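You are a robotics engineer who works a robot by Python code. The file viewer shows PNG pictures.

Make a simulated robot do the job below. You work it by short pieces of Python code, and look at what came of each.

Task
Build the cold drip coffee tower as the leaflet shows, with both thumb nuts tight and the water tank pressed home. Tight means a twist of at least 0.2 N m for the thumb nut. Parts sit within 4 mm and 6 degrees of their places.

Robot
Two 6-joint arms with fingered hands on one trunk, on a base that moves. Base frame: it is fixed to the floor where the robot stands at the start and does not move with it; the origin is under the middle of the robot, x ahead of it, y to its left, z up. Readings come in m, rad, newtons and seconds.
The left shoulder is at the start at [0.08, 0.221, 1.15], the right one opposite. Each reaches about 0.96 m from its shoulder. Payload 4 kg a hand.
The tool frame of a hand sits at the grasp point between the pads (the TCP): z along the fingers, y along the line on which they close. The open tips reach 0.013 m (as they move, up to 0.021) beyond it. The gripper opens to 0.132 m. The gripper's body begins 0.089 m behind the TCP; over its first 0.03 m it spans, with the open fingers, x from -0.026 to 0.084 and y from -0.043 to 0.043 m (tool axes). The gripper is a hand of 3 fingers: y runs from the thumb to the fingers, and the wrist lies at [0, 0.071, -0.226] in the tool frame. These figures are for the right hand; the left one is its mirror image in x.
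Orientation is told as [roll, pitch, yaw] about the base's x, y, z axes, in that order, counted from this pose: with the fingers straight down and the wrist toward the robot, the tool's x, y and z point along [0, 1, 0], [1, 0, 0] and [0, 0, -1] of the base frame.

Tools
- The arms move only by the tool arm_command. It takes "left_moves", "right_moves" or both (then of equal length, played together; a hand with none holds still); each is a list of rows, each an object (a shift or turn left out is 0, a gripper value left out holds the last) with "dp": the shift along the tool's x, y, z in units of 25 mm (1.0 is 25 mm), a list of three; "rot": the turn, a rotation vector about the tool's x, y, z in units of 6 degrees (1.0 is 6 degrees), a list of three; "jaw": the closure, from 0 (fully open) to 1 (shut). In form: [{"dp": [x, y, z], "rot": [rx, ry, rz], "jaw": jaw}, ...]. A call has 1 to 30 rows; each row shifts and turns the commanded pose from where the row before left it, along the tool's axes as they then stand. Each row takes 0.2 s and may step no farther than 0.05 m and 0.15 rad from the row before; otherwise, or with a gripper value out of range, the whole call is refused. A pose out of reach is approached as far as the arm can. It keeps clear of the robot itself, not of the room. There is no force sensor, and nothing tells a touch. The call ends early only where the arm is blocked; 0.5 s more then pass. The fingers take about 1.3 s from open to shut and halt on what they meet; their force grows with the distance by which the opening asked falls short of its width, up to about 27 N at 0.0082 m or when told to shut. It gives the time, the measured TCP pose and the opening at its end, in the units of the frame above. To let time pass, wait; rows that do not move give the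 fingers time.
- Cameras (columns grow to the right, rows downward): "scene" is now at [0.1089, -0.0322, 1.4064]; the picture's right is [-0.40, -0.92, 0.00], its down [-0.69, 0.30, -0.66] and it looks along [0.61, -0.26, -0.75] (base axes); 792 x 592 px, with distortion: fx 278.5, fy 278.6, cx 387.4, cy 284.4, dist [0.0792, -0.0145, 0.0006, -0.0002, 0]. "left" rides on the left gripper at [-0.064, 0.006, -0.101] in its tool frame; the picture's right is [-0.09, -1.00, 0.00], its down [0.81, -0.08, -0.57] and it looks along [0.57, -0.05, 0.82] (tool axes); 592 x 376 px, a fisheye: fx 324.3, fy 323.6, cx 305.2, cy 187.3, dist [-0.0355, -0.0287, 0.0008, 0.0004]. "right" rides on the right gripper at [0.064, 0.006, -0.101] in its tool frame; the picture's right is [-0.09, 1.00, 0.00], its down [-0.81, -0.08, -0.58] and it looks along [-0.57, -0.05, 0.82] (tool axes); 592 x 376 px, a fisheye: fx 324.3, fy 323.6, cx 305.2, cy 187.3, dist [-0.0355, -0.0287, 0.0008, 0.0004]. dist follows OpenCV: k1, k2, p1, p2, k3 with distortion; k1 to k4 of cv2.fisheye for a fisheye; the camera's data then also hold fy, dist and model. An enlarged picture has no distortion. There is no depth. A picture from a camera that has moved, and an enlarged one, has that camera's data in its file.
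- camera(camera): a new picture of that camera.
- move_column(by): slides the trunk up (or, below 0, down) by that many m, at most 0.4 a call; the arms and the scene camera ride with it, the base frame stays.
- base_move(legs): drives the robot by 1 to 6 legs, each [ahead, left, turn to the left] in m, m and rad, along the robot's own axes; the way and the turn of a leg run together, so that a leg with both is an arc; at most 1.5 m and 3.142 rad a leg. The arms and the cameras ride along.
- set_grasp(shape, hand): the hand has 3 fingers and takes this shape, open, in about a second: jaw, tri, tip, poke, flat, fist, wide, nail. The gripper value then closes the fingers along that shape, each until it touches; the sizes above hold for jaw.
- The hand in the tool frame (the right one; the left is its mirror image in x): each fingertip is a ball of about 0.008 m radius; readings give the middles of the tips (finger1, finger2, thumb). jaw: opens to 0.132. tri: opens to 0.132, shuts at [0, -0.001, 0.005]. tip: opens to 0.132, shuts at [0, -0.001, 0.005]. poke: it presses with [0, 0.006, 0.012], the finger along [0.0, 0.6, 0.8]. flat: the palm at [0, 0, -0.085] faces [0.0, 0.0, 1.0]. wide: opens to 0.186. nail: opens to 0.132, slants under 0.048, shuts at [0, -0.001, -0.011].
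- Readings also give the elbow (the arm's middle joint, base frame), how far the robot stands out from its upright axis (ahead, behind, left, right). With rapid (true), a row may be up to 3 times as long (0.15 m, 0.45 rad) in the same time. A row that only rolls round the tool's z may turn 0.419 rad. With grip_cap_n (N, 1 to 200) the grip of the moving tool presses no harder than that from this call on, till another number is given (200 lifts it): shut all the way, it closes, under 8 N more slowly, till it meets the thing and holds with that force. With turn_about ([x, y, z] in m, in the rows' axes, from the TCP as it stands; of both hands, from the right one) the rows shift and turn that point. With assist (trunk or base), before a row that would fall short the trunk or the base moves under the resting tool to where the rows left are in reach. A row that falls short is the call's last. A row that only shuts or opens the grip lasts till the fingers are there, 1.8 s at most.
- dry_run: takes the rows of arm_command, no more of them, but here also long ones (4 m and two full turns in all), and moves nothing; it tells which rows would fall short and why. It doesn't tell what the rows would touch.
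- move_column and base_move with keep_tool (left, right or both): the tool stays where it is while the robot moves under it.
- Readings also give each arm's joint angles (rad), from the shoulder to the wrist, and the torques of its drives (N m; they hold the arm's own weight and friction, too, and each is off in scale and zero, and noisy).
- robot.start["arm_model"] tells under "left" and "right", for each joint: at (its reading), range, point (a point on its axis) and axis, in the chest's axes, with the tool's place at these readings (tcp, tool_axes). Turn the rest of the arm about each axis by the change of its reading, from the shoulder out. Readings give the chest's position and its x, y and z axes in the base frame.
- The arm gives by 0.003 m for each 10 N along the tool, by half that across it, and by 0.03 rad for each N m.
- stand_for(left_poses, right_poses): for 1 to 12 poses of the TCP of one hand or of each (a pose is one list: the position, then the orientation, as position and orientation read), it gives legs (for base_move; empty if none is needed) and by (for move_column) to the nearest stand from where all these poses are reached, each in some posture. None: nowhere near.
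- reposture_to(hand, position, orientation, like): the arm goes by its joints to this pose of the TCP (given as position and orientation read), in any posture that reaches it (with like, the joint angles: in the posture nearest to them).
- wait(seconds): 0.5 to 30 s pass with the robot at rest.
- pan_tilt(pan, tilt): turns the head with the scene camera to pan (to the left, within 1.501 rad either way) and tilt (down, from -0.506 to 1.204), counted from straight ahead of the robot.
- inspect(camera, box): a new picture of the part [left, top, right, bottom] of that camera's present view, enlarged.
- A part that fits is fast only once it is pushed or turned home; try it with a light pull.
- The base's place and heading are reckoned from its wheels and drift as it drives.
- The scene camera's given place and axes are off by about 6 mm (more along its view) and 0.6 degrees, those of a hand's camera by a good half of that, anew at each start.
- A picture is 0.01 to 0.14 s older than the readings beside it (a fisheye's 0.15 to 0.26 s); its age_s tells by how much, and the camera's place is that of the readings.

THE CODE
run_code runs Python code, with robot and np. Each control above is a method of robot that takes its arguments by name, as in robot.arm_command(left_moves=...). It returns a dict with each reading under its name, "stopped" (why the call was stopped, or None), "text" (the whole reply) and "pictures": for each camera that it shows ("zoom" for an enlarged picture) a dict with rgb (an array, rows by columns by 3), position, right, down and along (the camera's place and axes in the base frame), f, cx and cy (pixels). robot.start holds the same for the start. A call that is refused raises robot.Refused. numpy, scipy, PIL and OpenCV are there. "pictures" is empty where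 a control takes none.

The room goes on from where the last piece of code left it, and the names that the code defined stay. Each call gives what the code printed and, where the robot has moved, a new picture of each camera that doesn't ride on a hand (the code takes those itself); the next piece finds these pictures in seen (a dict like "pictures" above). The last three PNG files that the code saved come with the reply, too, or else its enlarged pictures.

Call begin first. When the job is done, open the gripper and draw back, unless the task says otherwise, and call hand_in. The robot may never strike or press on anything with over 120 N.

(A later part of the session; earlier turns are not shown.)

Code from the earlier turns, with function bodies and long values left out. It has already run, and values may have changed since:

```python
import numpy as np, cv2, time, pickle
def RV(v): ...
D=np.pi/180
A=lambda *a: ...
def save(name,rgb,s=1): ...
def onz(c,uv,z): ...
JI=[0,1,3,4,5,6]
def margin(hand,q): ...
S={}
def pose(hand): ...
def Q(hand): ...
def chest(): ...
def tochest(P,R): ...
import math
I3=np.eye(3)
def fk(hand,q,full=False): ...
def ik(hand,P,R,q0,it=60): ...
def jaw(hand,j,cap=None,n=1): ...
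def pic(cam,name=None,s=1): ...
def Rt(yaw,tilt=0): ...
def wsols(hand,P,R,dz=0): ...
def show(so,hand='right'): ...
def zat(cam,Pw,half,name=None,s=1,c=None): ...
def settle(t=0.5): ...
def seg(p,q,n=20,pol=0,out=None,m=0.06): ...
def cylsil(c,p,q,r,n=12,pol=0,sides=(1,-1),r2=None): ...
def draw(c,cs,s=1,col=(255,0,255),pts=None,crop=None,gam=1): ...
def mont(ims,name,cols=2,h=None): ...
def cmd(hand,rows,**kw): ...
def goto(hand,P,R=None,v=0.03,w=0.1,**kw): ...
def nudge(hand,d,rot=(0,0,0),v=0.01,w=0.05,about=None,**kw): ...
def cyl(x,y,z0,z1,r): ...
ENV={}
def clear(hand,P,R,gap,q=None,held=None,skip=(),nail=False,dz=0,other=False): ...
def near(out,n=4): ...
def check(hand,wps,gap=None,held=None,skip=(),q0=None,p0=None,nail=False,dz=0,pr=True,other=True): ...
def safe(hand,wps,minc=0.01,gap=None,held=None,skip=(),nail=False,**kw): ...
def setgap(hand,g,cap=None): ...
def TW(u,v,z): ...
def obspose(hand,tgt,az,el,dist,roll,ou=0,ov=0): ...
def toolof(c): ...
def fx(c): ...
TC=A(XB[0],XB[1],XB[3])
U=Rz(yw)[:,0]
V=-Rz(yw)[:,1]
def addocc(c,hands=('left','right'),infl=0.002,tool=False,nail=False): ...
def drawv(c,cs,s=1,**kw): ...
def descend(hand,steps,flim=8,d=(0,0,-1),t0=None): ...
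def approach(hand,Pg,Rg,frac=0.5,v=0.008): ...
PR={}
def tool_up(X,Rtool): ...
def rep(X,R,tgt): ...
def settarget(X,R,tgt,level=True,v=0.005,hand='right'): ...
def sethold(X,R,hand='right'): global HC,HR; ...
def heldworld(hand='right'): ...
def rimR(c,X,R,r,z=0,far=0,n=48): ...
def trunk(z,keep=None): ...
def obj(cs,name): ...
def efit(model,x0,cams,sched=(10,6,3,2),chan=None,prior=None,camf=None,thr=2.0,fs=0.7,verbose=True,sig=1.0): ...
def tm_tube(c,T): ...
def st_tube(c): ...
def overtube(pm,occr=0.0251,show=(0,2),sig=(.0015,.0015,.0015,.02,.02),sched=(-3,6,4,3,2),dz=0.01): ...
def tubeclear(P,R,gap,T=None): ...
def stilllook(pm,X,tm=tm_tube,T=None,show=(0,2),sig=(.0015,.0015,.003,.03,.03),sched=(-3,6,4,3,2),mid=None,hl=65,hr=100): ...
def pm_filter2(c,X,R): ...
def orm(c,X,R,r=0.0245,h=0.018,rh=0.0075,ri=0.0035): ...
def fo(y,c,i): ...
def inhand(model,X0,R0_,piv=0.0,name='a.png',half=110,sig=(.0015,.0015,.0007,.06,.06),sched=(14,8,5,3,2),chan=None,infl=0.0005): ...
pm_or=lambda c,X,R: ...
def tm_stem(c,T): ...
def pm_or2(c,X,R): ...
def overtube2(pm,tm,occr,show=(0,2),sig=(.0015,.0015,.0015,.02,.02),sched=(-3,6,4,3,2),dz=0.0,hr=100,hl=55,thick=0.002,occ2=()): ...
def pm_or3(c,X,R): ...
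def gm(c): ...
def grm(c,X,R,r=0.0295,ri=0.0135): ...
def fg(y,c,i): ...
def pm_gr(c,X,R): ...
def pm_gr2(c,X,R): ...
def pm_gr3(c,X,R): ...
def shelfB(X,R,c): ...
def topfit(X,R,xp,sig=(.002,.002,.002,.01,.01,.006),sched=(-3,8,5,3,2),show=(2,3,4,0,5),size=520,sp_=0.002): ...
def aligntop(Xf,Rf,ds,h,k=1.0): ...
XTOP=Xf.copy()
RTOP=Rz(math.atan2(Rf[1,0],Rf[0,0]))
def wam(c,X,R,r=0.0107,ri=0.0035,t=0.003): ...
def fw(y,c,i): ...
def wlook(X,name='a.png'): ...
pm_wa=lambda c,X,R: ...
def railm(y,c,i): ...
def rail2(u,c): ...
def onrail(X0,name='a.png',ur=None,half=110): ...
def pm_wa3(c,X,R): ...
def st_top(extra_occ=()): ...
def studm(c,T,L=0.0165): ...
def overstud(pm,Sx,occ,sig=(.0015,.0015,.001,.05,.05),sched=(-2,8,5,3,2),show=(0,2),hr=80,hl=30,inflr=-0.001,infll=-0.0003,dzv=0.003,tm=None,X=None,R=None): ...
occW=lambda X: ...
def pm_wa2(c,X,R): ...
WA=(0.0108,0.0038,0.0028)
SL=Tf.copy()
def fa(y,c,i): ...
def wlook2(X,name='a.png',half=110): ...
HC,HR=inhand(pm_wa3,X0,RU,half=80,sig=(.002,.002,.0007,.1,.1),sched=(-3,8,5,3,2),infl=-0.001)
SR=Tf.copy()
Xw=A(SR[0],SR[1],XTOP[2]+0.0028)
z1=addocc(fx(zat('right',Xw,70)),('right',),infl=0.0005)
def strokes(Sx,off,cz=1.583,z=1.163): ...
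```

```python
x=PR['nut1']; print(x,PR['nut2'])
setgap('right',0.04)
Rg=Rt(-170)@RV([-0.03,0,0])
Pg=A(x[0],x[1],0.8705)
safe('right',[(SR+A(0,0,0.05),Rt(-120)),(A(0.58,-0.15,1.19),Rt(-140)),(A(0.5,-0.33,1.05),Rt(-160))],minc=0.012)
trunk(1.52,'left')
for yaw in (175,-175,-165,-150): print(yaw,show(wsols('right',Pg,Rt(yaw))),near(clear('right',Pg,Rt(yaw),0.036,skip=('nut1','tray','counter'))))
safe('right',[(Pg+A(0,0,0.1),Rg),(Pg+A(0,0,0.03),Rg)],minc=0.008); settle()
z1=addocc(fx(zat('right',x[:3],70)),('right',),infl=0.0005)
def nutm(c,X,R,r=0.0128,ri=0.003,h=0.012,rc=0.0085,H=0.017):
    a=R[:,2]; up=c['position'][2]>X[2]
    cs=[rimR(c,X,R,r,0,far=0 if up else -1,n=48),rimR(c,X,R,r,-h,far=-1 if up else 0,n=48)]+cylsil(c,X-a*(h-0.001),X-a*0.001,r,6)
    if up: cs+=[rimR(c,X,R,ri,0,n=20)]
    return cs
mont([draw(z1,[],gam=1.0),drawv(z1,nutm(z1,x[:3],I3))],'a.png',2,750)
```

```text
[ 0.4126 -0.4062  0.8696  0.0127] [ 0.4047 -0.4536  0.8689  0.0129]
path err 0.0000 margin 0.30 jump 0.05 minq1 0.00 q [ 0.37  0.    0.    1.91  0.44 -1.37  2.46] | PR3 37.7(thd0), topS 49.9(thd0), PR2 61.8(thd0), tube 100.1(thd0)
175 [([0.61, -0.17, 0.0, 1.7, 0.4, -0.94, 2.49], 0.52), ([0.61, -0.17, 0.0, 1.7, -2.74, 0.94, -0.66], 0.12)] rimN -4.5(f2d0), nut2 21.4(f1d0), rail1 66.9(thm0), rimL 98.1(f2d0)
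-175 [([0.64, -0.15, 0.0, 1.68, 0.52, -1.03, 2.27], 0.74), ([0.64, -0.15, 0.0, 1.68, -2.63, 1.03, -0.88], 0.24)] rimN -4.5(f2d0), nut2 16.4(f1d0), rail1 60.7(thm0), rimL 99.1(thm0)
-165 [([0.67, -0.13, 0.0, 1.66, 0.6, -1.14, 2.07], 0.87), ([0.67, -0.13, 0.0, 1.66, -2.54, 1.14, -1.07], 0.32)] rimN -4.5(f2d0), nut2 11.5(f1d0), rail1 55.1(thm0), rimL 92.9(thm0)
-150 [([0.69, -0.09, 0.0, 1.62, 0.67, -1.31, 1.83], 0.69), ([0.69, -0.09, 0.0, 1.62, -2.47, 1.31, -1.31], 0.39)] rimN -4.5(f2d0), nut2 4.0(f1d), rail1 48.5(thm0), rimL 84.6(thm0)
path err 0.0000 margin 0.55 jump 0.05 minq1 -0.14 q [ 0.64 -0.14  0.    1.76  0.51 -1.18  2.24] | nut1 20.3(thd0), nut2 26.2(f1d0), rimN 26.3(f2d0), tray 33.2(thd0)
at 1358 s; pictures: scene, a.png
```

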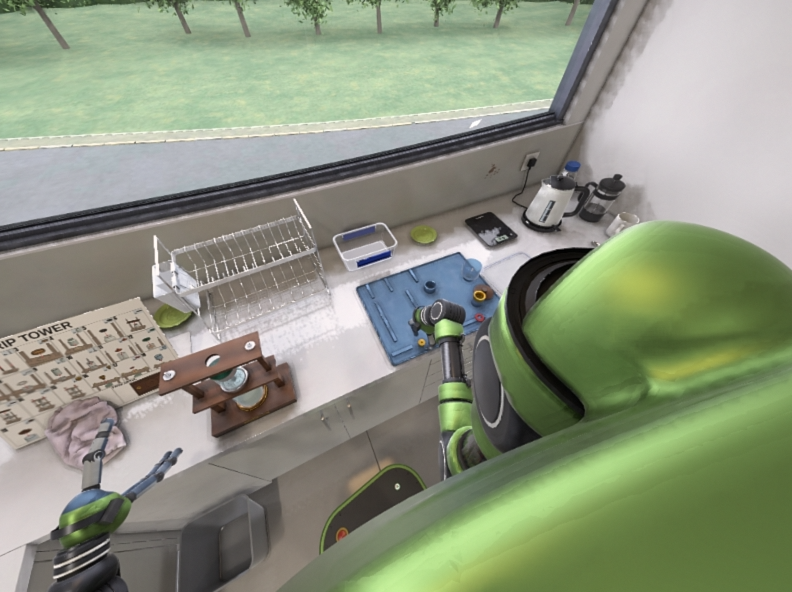

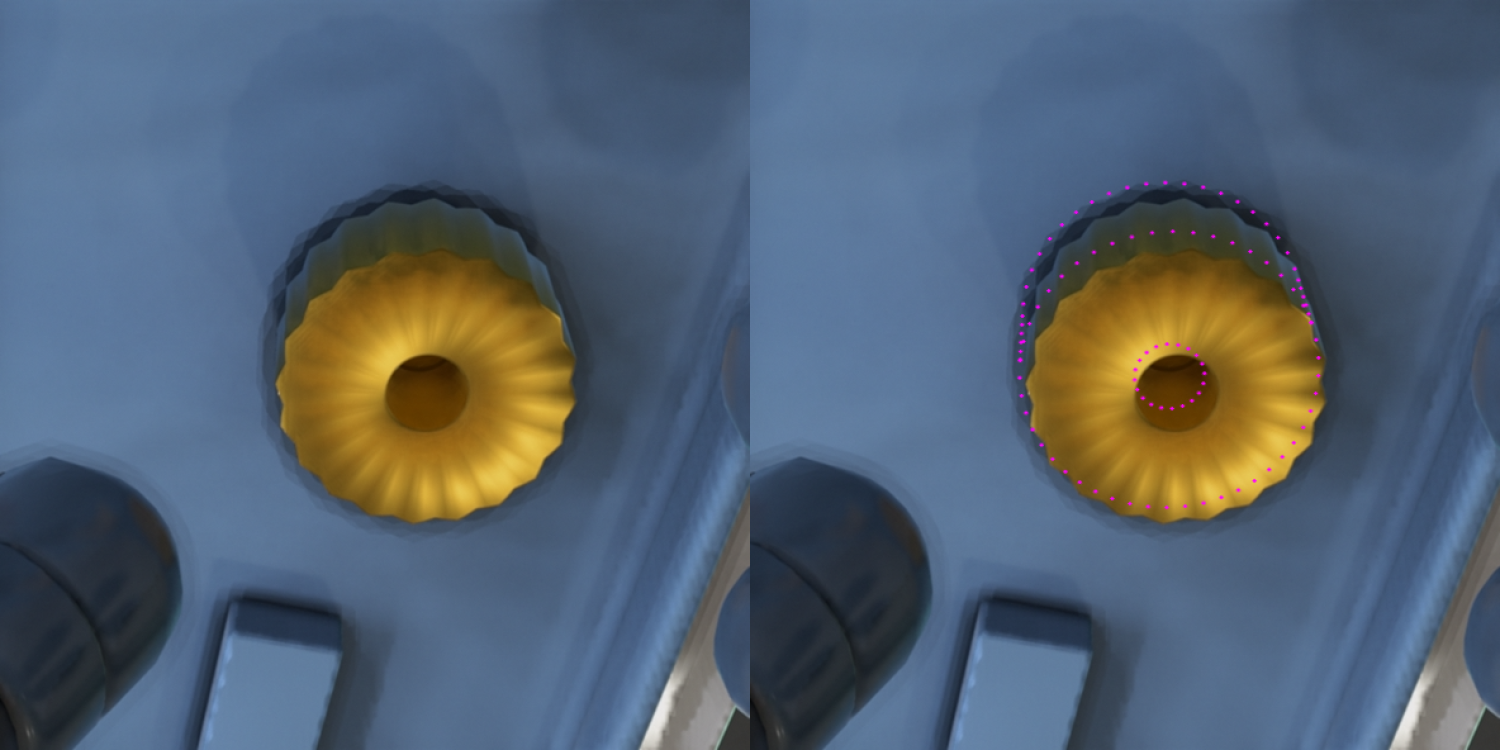

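```python
NU=(0.0126,0.0036,0.012)
z2=addocc(fx(zat('right',x[:3],130)),('right',),infl=0.0005)
def fn(y,c,i): return obj(nutm(c,y[:3],I3,y[3],y[4])[:1]+nutm(c,y[:3],I3,y[3],y[4])[4:],'p')
y=efit(fn,A(x[0],x[1],0.8705,0.0126,0.0036),[z1],(-3,8,5,3),prior=(.002,.002,.0002,.0005,.0005),fs=1.5); print(y)
XN=y[:3].copy(); k=592/750
uv=lambda P:[((p-XN)@U*1000).round(1).item() for p in P]+[((p-XN)@V*1000).round(1).item() for p in P]
print('rail end',uv(onz(z1,np.array([[232,630],[338,645]])*k,0.8598)))
print('rim bottom',uv(onz(z1,np.array([[600,650],[680,400]])*k,0.8535)),'rim top',uv(onz(z1,np.array([[645,680],[745,430],[690,690]])*k,0.862)))
mont([drawv(z1,fn(y,z1,0)),drawv(z2,[seg(TW((XN-TC)@U-0.08,(XN-TC)@V+v,0.862),TW((XN-TC)@U+0.04,(XN-TC)@V+v,0.862),30) for v in(-0.02,-0.025,-0.03)])],'a.png',2,750)
```

```text
fit: inliers ['38/68 0.84']
[ 0.4119 -0.4051  0.8705  0.0126  0.0036]
rail end [34.6, 34.1, 10.7, -0.2]
rim bottom [32.8, 2.8, -28.9, -27.4] rim top [30.1, 0.8, 30.3, -31.7, -31.5, -36.7]
at 1358 s; pictures: a.png
```

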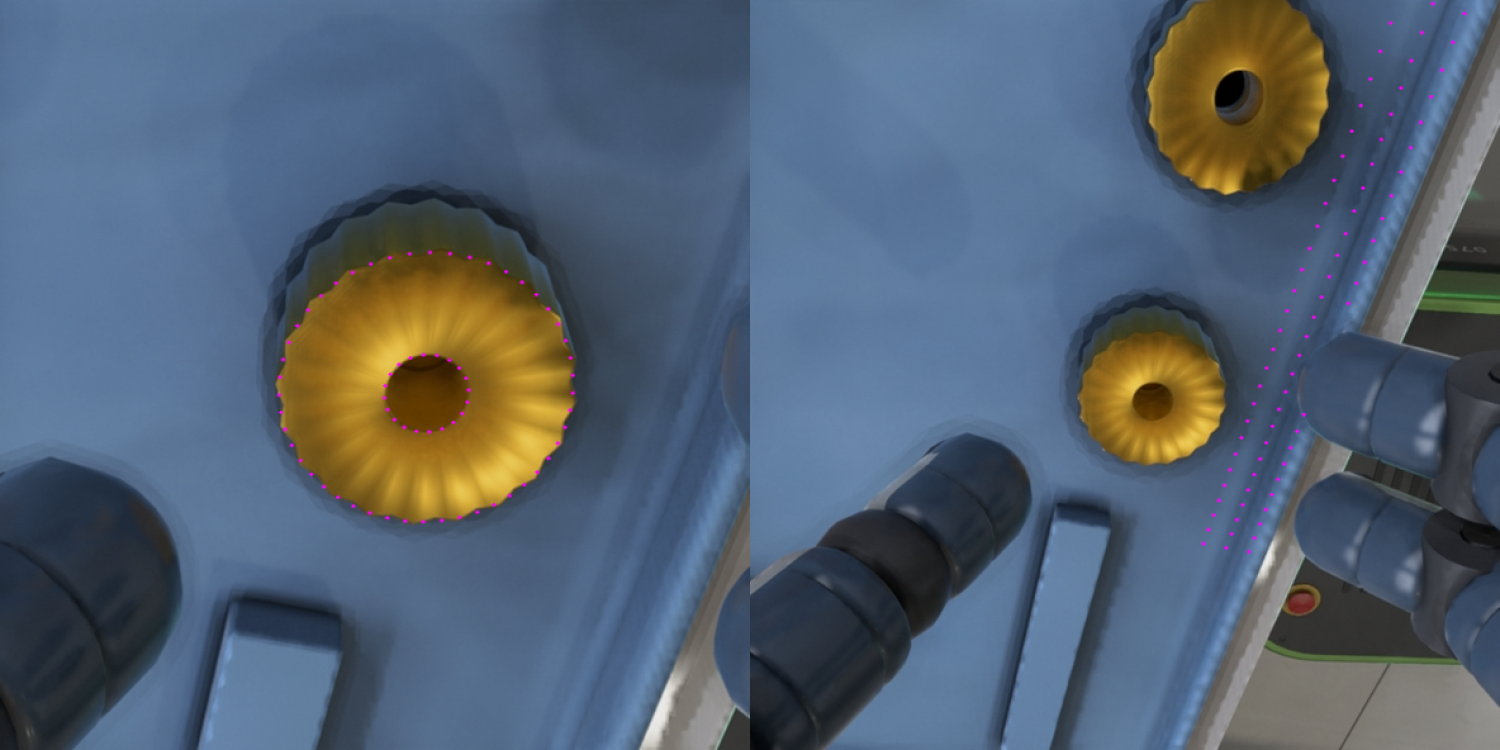

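```python
def pm_nut(c,X,R): return obj(nutm(c,X,R,NU[0],NU[1]),'p')
def nutlook(X,name='b.png',half=90):
    z1=addocc(fx(zat('right',X,half)),('right',),infl=0.0005)
    y=efit(lambda y,c,i:fn(A(y[0],y[1],X[2],NU[0],NU[1]),c,i),X[:2],[z1],(-3,8,5,3),prior=(.002,.002),fs=1.5); Xn=A(y[0],y[1],X[2])
    p,R=toolof(z1); print('nut in tool',(R.T@(Xn-p)*1000).round(1)); save(name,drawv(z1,pm_nut(z1,Xn,I3))); return Xn
def picknut(XN,yaw=177):
    global HC,HR
    Rg=Rt(yaw)@RV([-0.03,0,0]); ey=np.r_[Rt(yaw)[:2,1],0]
    setgap('right',0.028)
    goto('right',XN-ey*0.002+A(0,0,0.022),Rg); settle(); XN=nutlook(XN)
    approach('right',XN-ey*0.002+A(0,0,0.0005),Rg); XN=nutlook(XN)
    jaw('right',1.0,8); settle(); print(S['right_finger_gap'],S['right_fingertips'])
    pg,Rgg=toolof(pic('right')); X0=Rgg.T@(XN-pg); RU=Rgg.T.copy()
    nudge('right',[0,0,0.01],v=0.003); nudge('right',[0,0,0.02],v=0.008); settle(); print(S['right_finger_gap'],S['right_fingertips'])
    HC,HR=inhand(pm_nut,X0,RU,piv=-0.005,half=90,sig=(.002,.002,.0007,.04,.04),sched=(-3,8,5,3),infl=-0.0005)
picknut(XN); ENV.pop('nut1',None)
```

```text
fit: inliers ['41/67 0.85']
nut in tool [-0.9  0.9 22.4]
left to go [-1.2 -0.8  0.1] [-0.19 -0.28  0.05]
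fit: inliers ['43/66 0.73']
nut in tool [0.7 4.  0.5]
0.0166 [[0.0122, 0.0185, 0.0048], [-0.0127, 0.0153, 0.0058], [-0.0001, -0.0165, 0.0048]]
0.0166 [[0.0122, 0.0185, 0.0048], [-0.0127, 0.0153, 0.0058], [-0.0001, -0.0165, 0.0048]]
fit: inliers ['17/39 1.29']
in tool [0.789  2.7982 0.3033] pivot [0.7718 2.6124 5.2998] lean deg [-0.2  -2.13]
at 1368 s; pictures: scene, b.png, a.png
```

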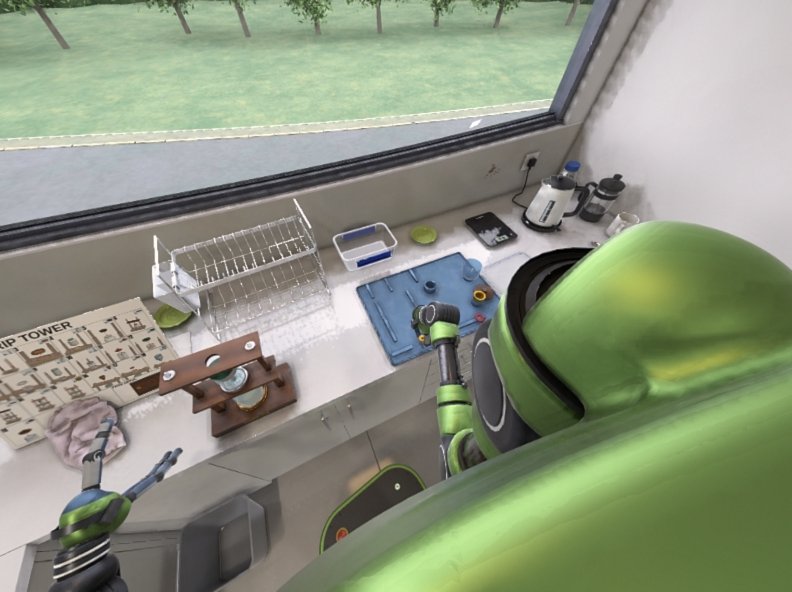

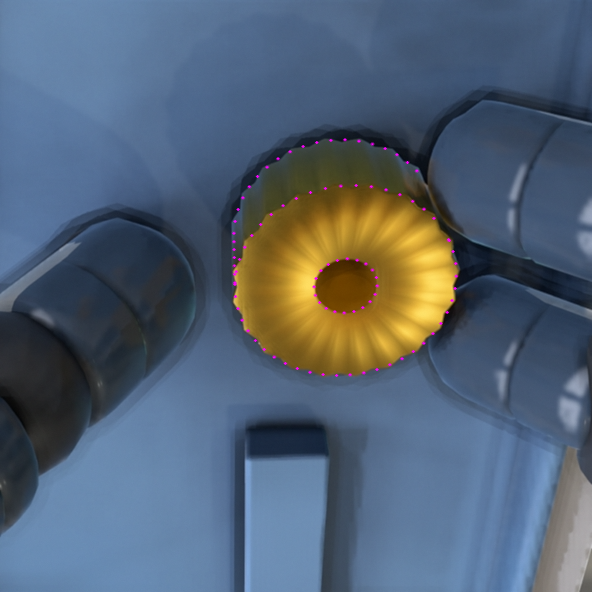

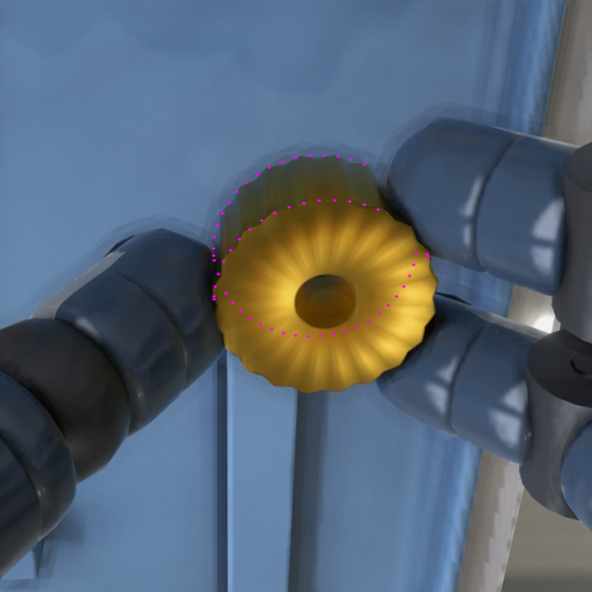

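```python
def nutm(c,X,R,r=0.0128,ri=0.003,h=0.012,rc=0.0085,H=0.017):
    a=R[:,2]; up=(c['position']-X)@a>0
    cs=[rimR(c,X,R,r,0,far=0 if up else -1,n=48),rimR(c,X,R,r,-h,far=-1 if up else 0,n=48)]+cylsil(c,X-a*(h-0.001),X-a*0.001,r,6)
    if up: cs+=[rimR(c,X,R,ri,0,n=20)]
    return cs
HC,HR=inhand(pm_nut,HC,HR,piv=-0.005,half=90,sig=(.002,.002,.0007,.04,.04),sched=(8,5,3),infl=-0.0005,name=None)
hn=np.array([np.r_[HC+HR[:,2]*z,r] for z,r in ((-0.006,0.0128),(-0.009,0.0085))])
p,R=pose('right'); safe('right',[(p+A(0.01,0,0.04),R),(A(0.56,-0.3,0.98),Rt(-150))],minc=0.01,v=0.02,w=0.06,held=hn)
trunk(1.583,'left'); settle(); print(S['chest position'])
Po,Ro=obspose('left',SL,128,-14,0.27,-120,0,5)
safe('left',[(Po,Ro)],minc=0.03)
wps=[(A(0.62,-0.1,1.21),Rt(-135)),tool_up(SR+A(0.01,0,0.055),Rt(-110)),tool_up(SL+A(0,0,0.05),Rt(-75)),tool_up(SL+A(0,0,0.027),Rt(-40))]
s=check('right',wps,held=hn)
```

```text
fit: inliers ['42/77 0.85']
in tool [0.8628 2.9472 0.0176] pivot [0.8039 2.73   5.0125] lean deg [-0.67 -2.49]
path err 0.0000 margin 0.42 jump 0.04 minq1 -0.15 q [ 0.27  0.14  0.    1.68  0.49 -1.32  2.35] | nut2 38.6(f1d0), rimN 40.5(f2d0), tray 40.7(held), counter 43.2(held)
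[0.00431, -0.0015, 1.5805]
path err 0.0000 margin 0.59 jump 0.08 minq1 -0.28 q [ 0.78 -0.13  0.    1.43  2.27 -1.17  1.53] | topS 84.6(thd0), midS 88.2(f1d0), PL2 106.9(f1d0), PL3 110.4(thd0)
path err 0.0000 margin 0.19 jump 0.08 minq1 0.15 q [-0.65  0.96  0.    0.76  0.66 -1.81  1.48] | PL3 8.1(held), topS 24.9(held), PL2 34.0(held), PR3 36.5(held)
at 1375 s; pictures: scene, 2603_zoom.png
```

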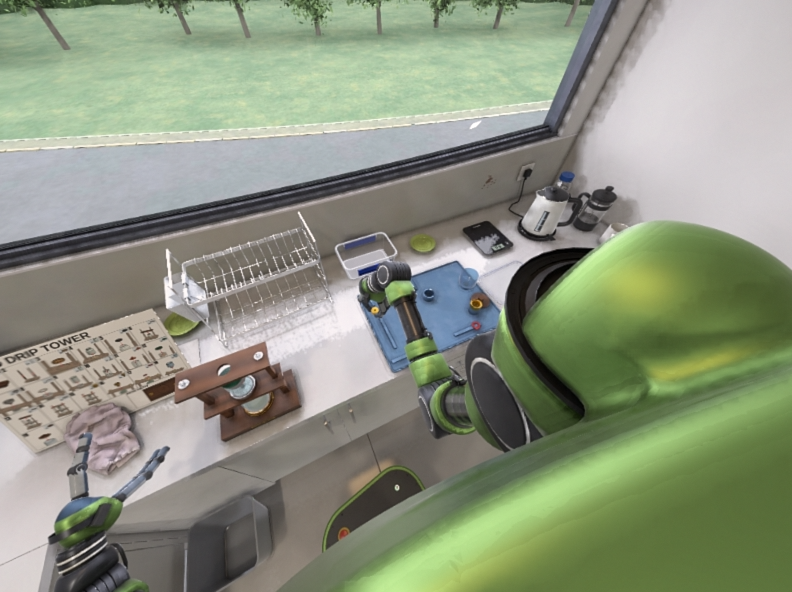

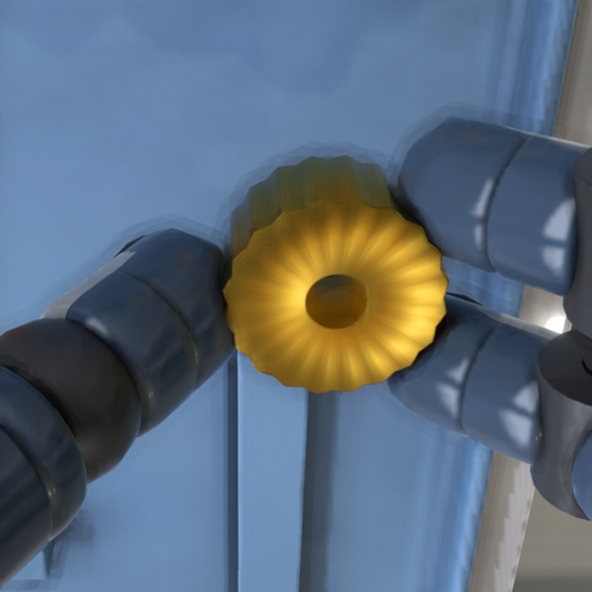

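```python
safe('right',wps[:3],minc=0.012,v=0.02,w=0.06,held=hn); safe('right',wps[3:],minc=0.004,v=0.008,w=0.06,held=hn); settle()
print(S['right_fingertips'])
X,R=heldworld()
def nutm2(c,X,R):
    a=R[:,2]; cs=nutm(c,X,R,NU[0],NU[1],NH)
    if (c['position']-X)@a<0: cs+=[rimR(c,X,R,NRC,-NHT,n=36),rimR(c,X,R,NU[1],-NHT,n=20)]+cylsil(c,X-a*(NHT-0.0005),X-a*(NH+0.001),NRC,5)
    return cs
NH,NRC,NHT=0.012,0.0085,0.017
zl=addocc(fx(zat('left',SL+A(0,0,0.01),36)),infl=-0.0005); zr=addocc(fx(zat('right',SL+A(0,0,0.015),90)),infl=-0.001)
mont([drawv(zr,nutm2(zr,X,R)+studm(zr,SL)),np.rot90(drawv(zl,nutm2(zl,X,R)+studm(zl,SL),gam=0.6))],'a.png',2,750)
```

```text
path err 0.0000 margin 0.33 jump 0.08 minq1 0.15 q [-0.65  0.84  0.    1.07  0.59 -1.6   2.08] | PL3 31.1(held), PR3 36.5(held), topS 47.9(held), PL2 57.0(held)
path err 0.0000 margin 0.19 jump 0.06 minq1 0.84 q [-0.65  0.96  0.    0.77  0.66 -1.82  1.49] | PL3 8.1(held), topS 24.9(held), PL2 34.0(held), tube 81.1(f2d0)
[[0.0122, 0.0185, 0.0048], [-0.0124, 0.015, 0.0049], [-0.0002, -0.0152, 0.004]]
at 1388 s; pictures: scene, a.png
```

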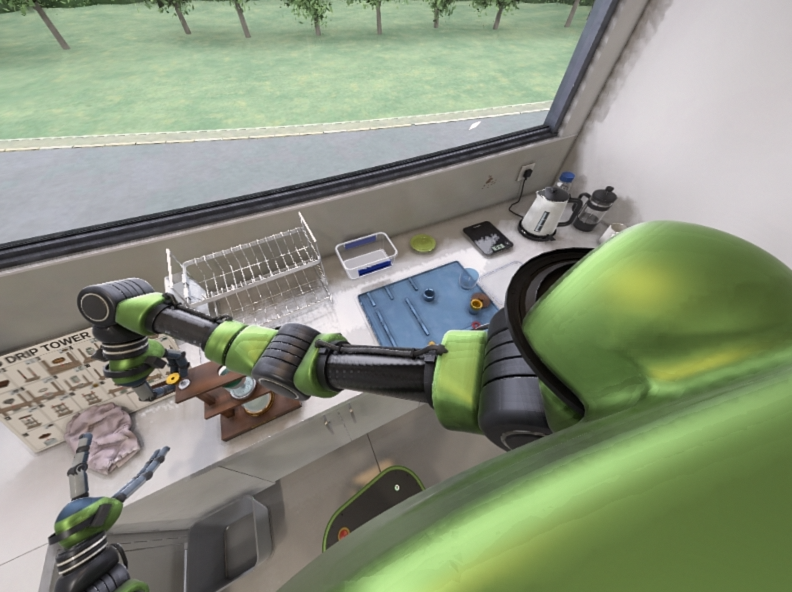

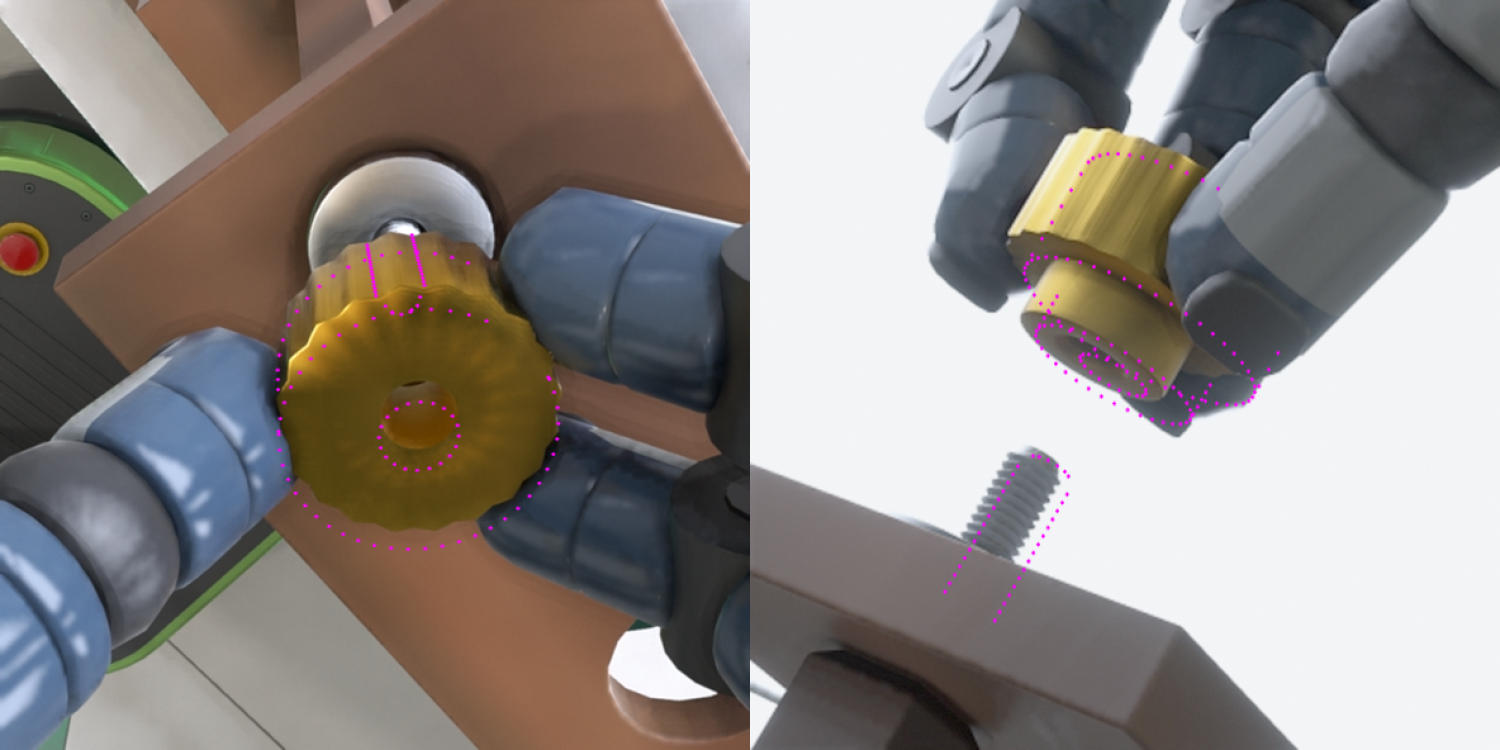

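```python
def occN(X): return [cyl(X[0],X[1],X[2]-0.012,X[2],0.0132),cyl(X[0],X[1],X[2]-0.018,X[2],0.009)]
def studm2(c,T): 
    return studm(c,T,0.0135)+[rimR(c,T-A(0,0,0.0138),I3,0.0108,0,far=0,n=40)][:int(c['position'][2]>T[2])]
def studm3(c,T): return studm(c,T,0.0135)
NH,NHT=0.012,0.018
Xf,Rf,Tf=overstud(nutm2,SL,occN,sig=(.002,.002,.001,.04,.04),sched=(-3,-2,8,5,3,2),hr=90,hl=36,dzv=0.012,tm=studm3,X=X+pose('right')[1][:,0]*0.0018,R=R)
```

```text
fit: inliers ['87/131 0.64', '134/157 0.41', '82/130 0.73', '303/375 0.50']
cams [[-0.0, 0.6, 1.6], [-1.4, 0.6, -0.7]] target u,v 84.18 -0.45 z 1.1561
off u,v,z mm [ 1.9  -0.39 27.89] lean toward u,v deg [ 0.3  -0.32]
at 1388 s; pictures: a.png
```

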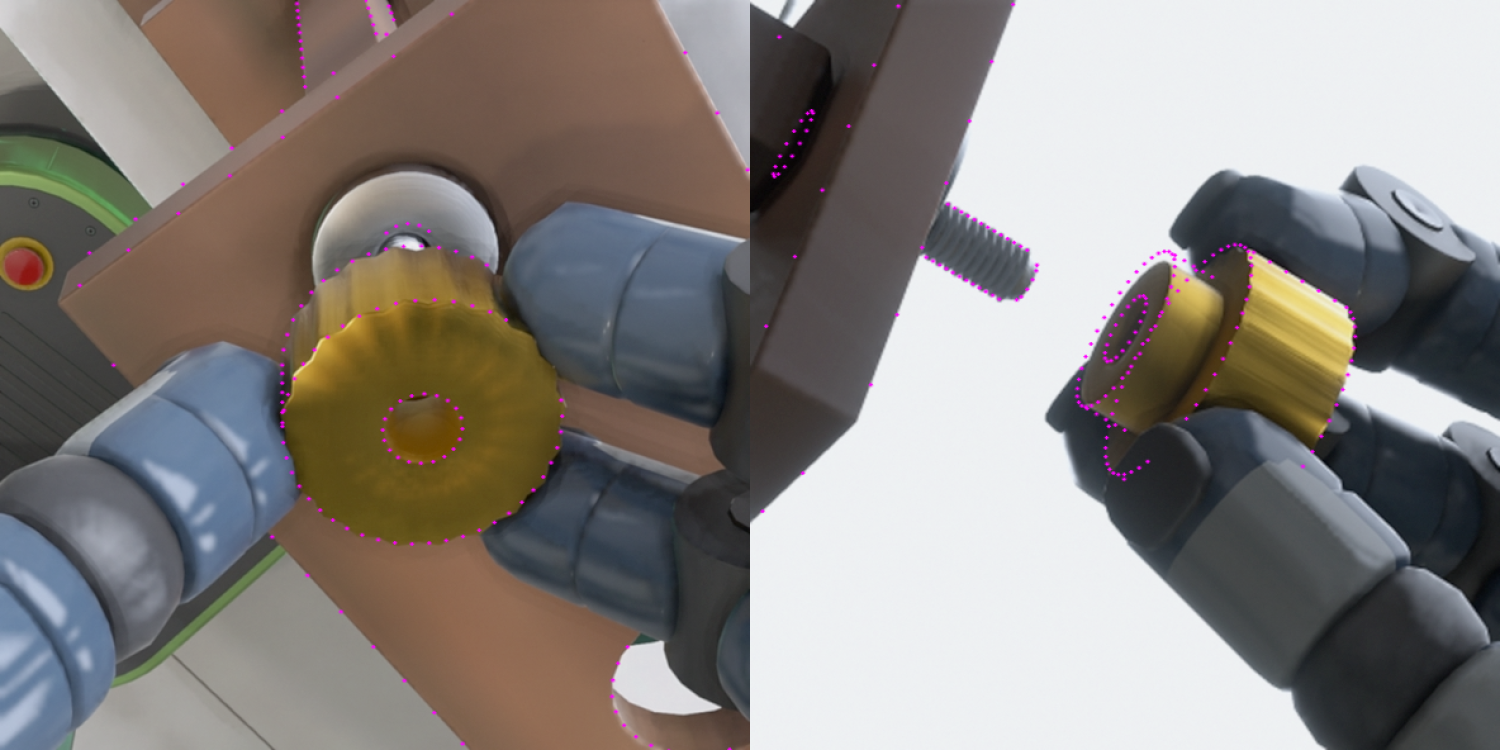

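```python
NRC=0.008
sethold(Xf,Rf); print(HC,-HR[:2,2]/D)
settarget(Xf,Rf,Tf+A(0,0,0.020),level=False,v=0.003)
def nutfit(Sx,hl=36,**k):
    Xf,Rf,Tf=overstud(nutm2,Sx,occN,sig=(.0015,.0015,.001,.03,.03),sched=(8,5,3,2),hr=90,hl=hl,dzv=0.008,tm=studm3,**k); sethold(Xf,Rf); print('in hand',HC*1000,-HR[:2,2]/D); print('bottom',end=' '); rep(Xf-Rf[:,2]*NHT,Rf,Tf); return Xf,Rf,Tf
Xf,Rf,Tf=nutfit(SL)
```

```text
[ 0.002   0.0023 -0.0016] [-1.2461 -2.327 ]
fit: inliers ['77/125 0.73', '132/157 0.33', '109/149 0.54', '307/375 0.49']
cams [[0.4, -0.1, 1.0], [-1.4, 0.9, -0.6]] target u,v 84.51 -0.48 z 1.1563
off u,v,z mm [-1.07 -0.43 19.82] lean toward u,v deg [-0.72 -0.99]
in hand [ 1.5904  3.1954 -0.8653] [-0.0275 -2.3044]
bottom off u,v,z mm [-0.85 -0.12  1.83] lean toward u,v deg [-0.72 -0.99]
at 1390 s; pictures: scene, a.png
```

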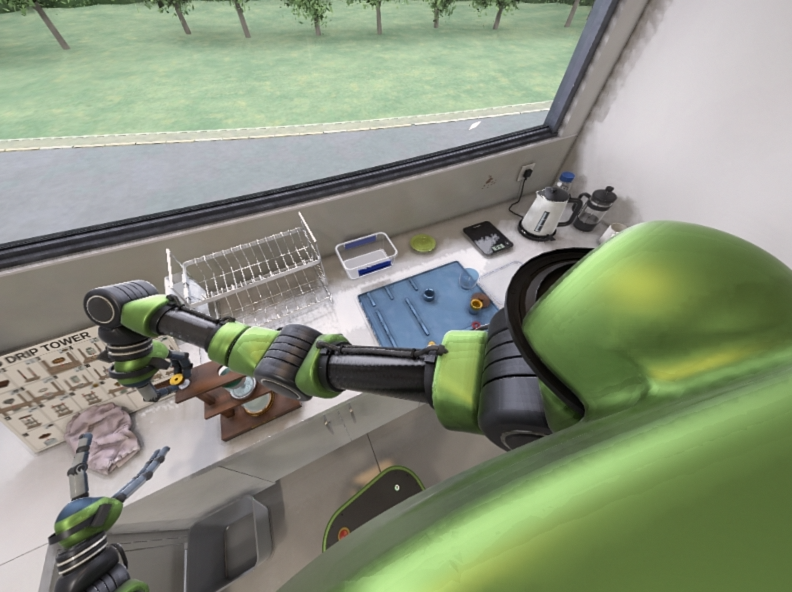

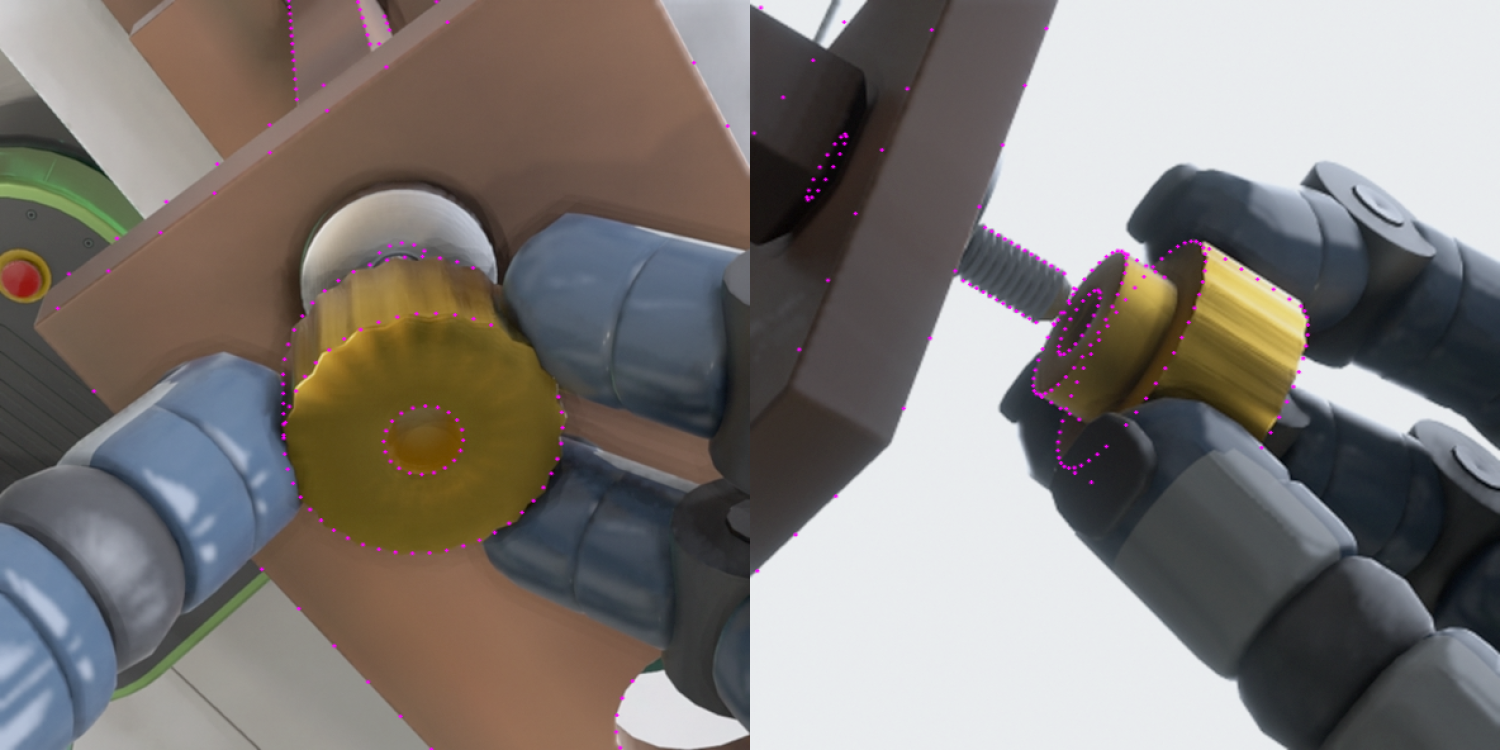

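```python
Xb=Xf-Rf[:,2]*NHT; d=Tf-Xb; d[2]=-0.0008
nudge('right',d*[0.8,0.8,1],np.cross(Rf[:,2],[0,0,1])*0.6,v=0.002,w=0.02,about=Xb); settle()
t0=np.array(S['right_joint torques'])
tot,F=descend('right',[0.001]*8,flim=2.2,t0=t0)
Xf,Rf,Tf=nutfit(SL)
```

```text
cmd 1.0 moved [-0.4 -0.6 -1.9] F [ 0.8  0.2 -0.4] gap 0.0155
cmd 2.0 moved [ 0.  -0.8 -2.1] F [ 0.4  0.1 -0.9] gap 0.0155
cmd 3.0 moved [ 0.4 -0.6 -3.7] F [ 0.5  0.4 -0.6] gap 0.0155
cmd 4.0 moved [ 0.4 -0.6 -3.7] F [ 0.6  0.1 -0.8] gap 0.0155
cmd 5.0 moved [ 0.7 -0.9 -5.7] F [ 0.4  0.4 -0.8] gap 0.0155
cmd 6.0 moved [ 0.4 -1.2 -6.3] F [ 0.5  0.1 -0.3] gap 0.0155
cmd 7.0 moved [ 0.8 -1.4 -6.2] F [ 0.4  0.4 -0.8] gap 0.0156
cmd 8.0 moved [ 0.  -1.3 -8.7] F [ 0.3 -0.2 -0. ] gap 0.0156
fit: inliers ['68/109 0.67', '131/156 0.42', '62/98 0.71', '269/354 0.58']
cams [[0.7, 0.6, 1.3], [-1.3, 0.4, -0.5]] target u,v 84.27 -0.42 z 1.1561
off u,v,z mm [-0.73  0.74 10.72] lean toward u,v deg [-1.4  0.4]
in hand [ 1.7662  3.0779 -0.441 ] [ 0.6716 -3.2187]
bottom off u,v,z mm [-0.29  0.61 -7.28] lean toward u,v deg [-1.4  0.4]
at 1399 s; pictures: scene, a.png
```

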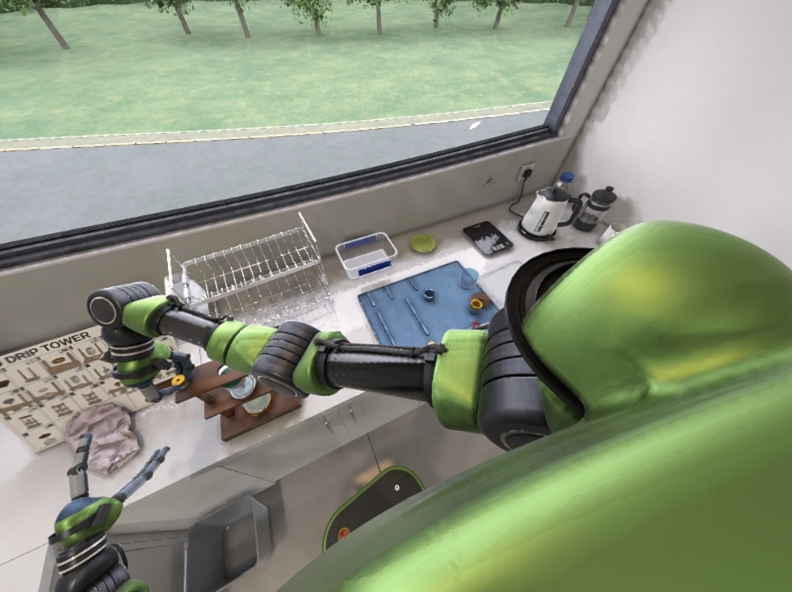

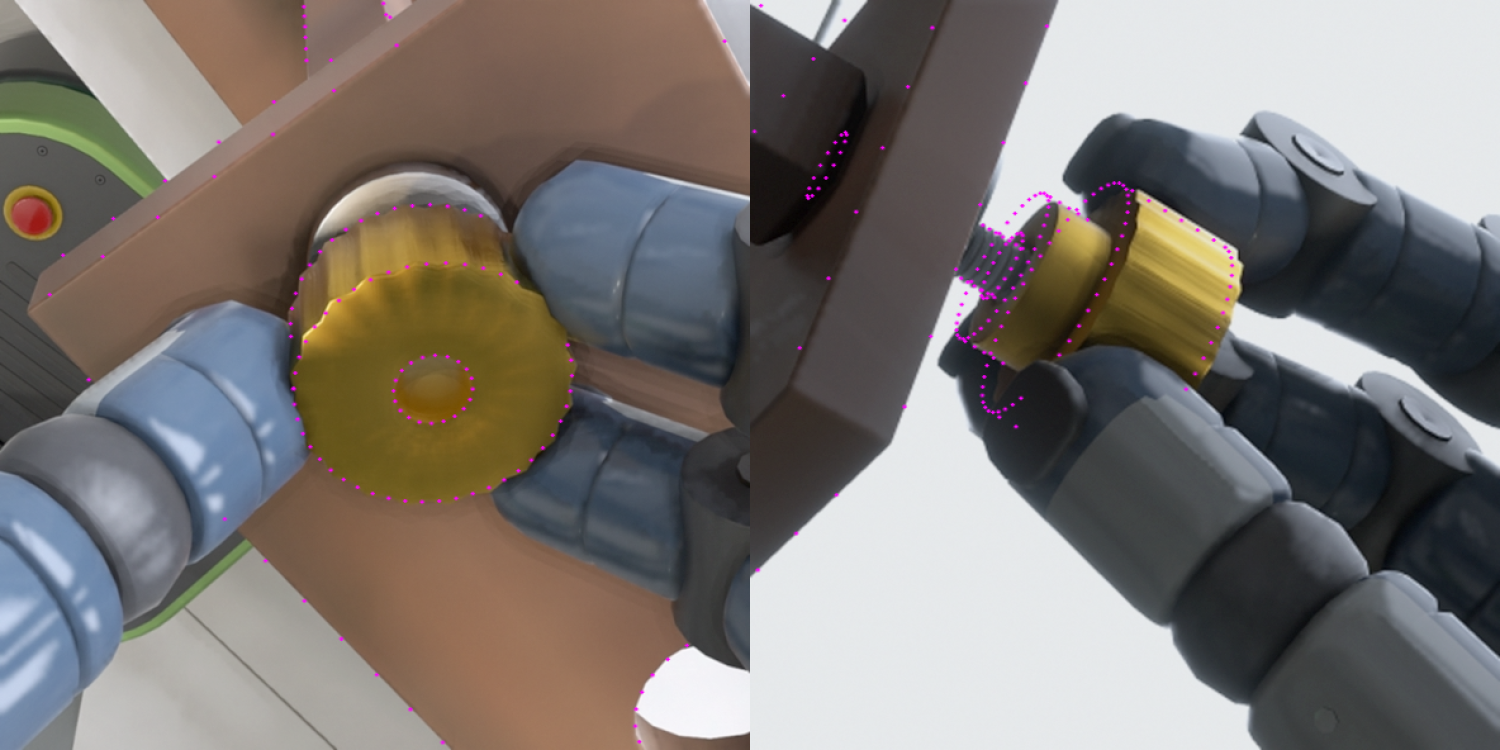

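```python
HC=HC+A(0,0,-0.001)
tot,F=descend('right',[0.001]*9,flim=2.2,t0=t0)
def nutfit(Sx,hl=36,sched=(-2,8,5,3,2),**k):
    Xf,Rf,Tf=overstud(nutm2,Sx,occN,sig=(.0015,.0015,.0015,.03,.03),sched=sched,hr=90,hl=hl,dzv=0.004,tm=studm3,**k); sethold(Xf,Rf); print('in hand',HC*1000,-HR[:2,2]/D); print('bottom',end=' '); rep(Xf-Rf[:,2]*NHT,Rf,Tf); print('top z %.4f'%Xf[2]); return Xf,Rf,Tf
Xf,Rf,Tf=nutfit(SL)
```

```text
cmd 1.0 moved [ 0.3  1.  -1.4] F [ 0.6  0.2 -0.5] gap 0.0156
cmd 2.0 moved [ 0.8  0.7 -1.7] F [ 0.6  0.2 -0.4] gap 0.0156
cmd 3.0 moved [-0.3  0.  -3.9] F [-0.1 -0.  -0.7] gap 0.0156
cmd 4.0 moved [-0.3  0.3 -4. ] F [ 0.7 -0.7  0.4] gap 0.0156
cmd 5.0 moved [ 0.   0.2 -4.4] F [0.4 0.  1.5] gap 0.0159
cmd 6.0 moved [ 0.8  0.  -5.3] F [0.3 0.1 3.3] gap 0.0158
fit: inliers ['74/119 0.80', '147/172 0.35', '71/107 0.79', '287/349 0.50']
cams [[-0.0, 0.0, 1.2], [-1.8, 0.4, -0.6]] target u,v 84.19 -0.43 z 1.1561
off u,v,z mm [0.06 0.67 7.98] lean toward u,v deg [-0.09  0.62]
in hand [ 1.5183  2.7129 -1.9003] [-0.6292 -2.7604]
bottom off u,v,z mm [  0.09   0.48 -10.02] lean toward u,v deg [-0.09  0.62]
top z 1.1641
at 1404 s; pictures: scene, a.png
```

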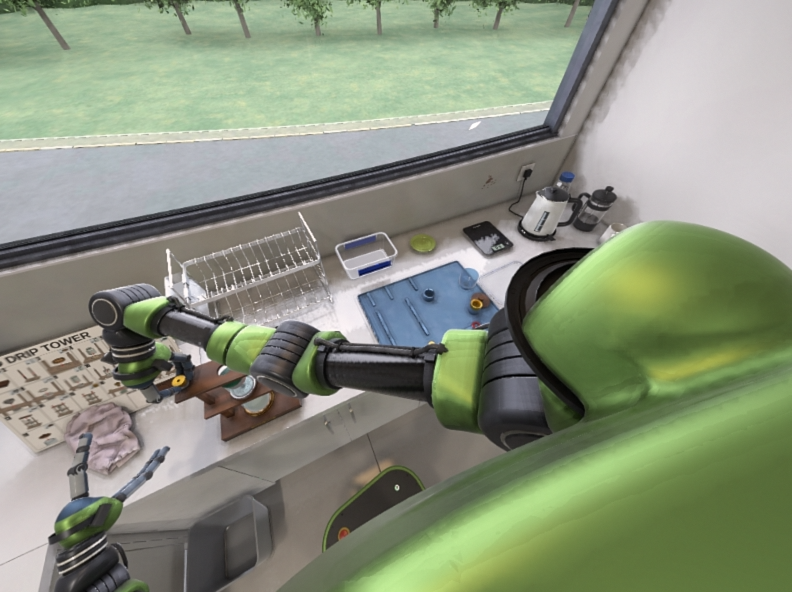

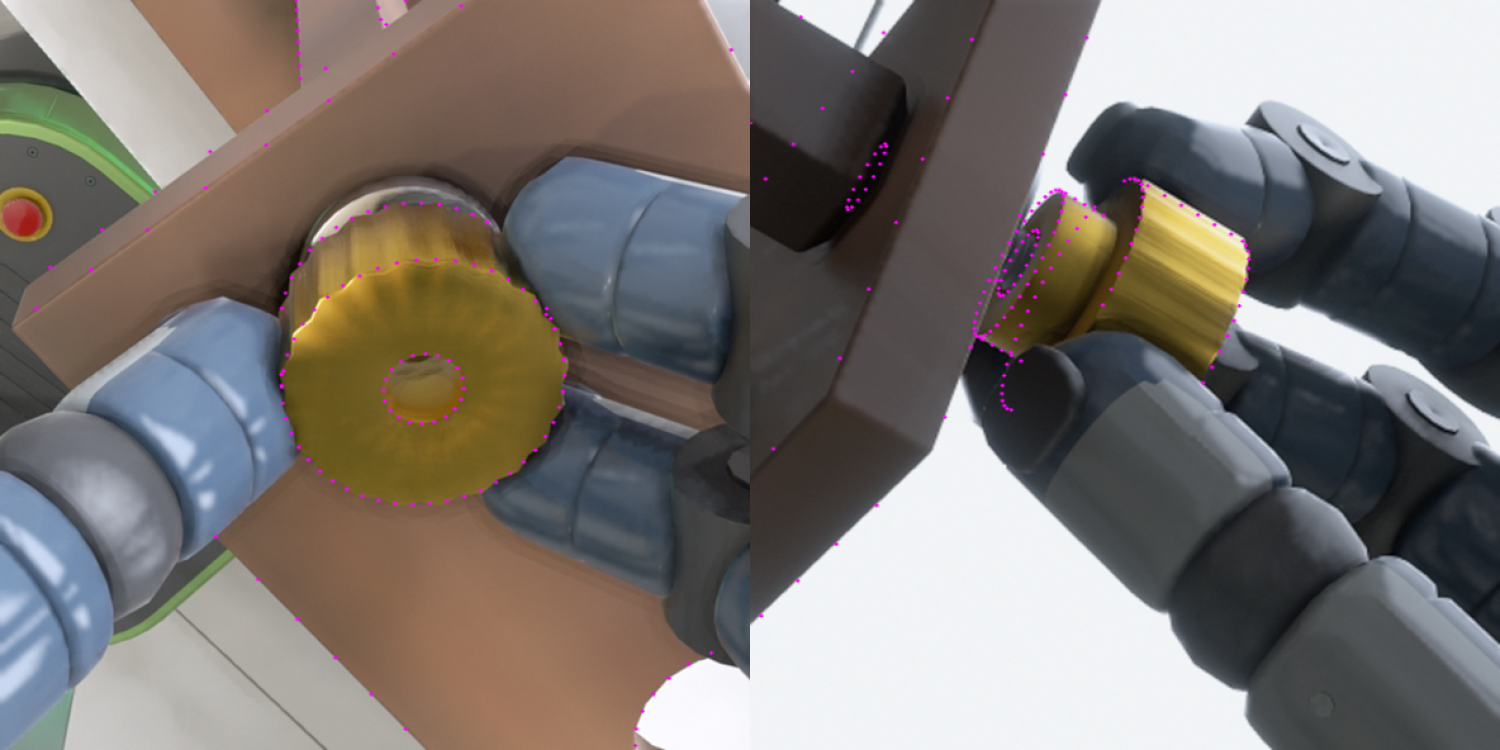

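```python
def wrench6(hand,t0,q=None,t=None):
    q=Q(hand) if q is None else q; t=np.array(S[hand+'_joint torques']) if t is None else t
    p,R,pts,axs=fk(hand,q,True); J=np.array([np.r_[np.cross(axs[i],p-pts[i]),axs[i]] for i in JI])
    return -np.linalg.solve(J,(t-t0)[JI])
def turnrows(ang,dz=0,step=0.12,jaw=None):
    p,R=pose('right'); n=int(np.ceil(abs(ang)/step)); ax=R.T@A(0,0,1)
    r={'dp':[float(v) for v in ax*dz/n/0.025],'rot':[float(v) for v in ax*ang/n/(6*D)]}
    if jaw is not None: r['jaw']=jaw
    return [dict(r) for _ in range(n)]
def turn(ang,C,dz=0,step=0.12,**kw):
    return cmd('right',turnrows(ang,dz,step),turn_about=[float(v) for v in C],**kw)
def yawof(): R=pose('right')[1]; return math.atan2(R[1,1],R[0,1])/D
print(yawof(),Q('right'))
CN=HC+HR[:,2]*(-0.006)
turn(-78*D,CN,dz=-0.0002,step=0.08); settle(); print(yawof(),Q('right'),S['right_finger_gap'],S['right_fingertips'])
Xf,Rf,Tf=nutfit(SL)
```

```text
-39.56903828952977 [-0.644  0.953  0.     0.723  0.656 -1.785  1.445]
-117.83507310440024 [-0.703  0.702  0.     1.194  0.234 -1.276  2.766] 0.0168 [[0.0122, 0.0185, 0.0048], [-0.0118, 0.015, 0.0042], [0.0004, -0.0174, 0.004]]
fit: inliers ['54/88 0.78', '103/116 0.54', '71/125 0.84', '278/353 0.50']
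cams [[0.2, -0.1, 1.0], [-1.5, 0.6, -0.6]] target u,v 84.48 -0.14 z 1.1561
off u,v,z mm [-0.82  0.51  7.93] lean toward u,v deg [ 0.17 -0.17]
in hand [ 1.978   2.4708 -2.1508] [-0.0732 -2.0117]
bottom off u,v,z mm [ -0.87   0.56 -10.07] lean toward u,v deg [ 0.17 -0.17]
top z 1.1640
at 1409 s; pictures: scene, a.png
```

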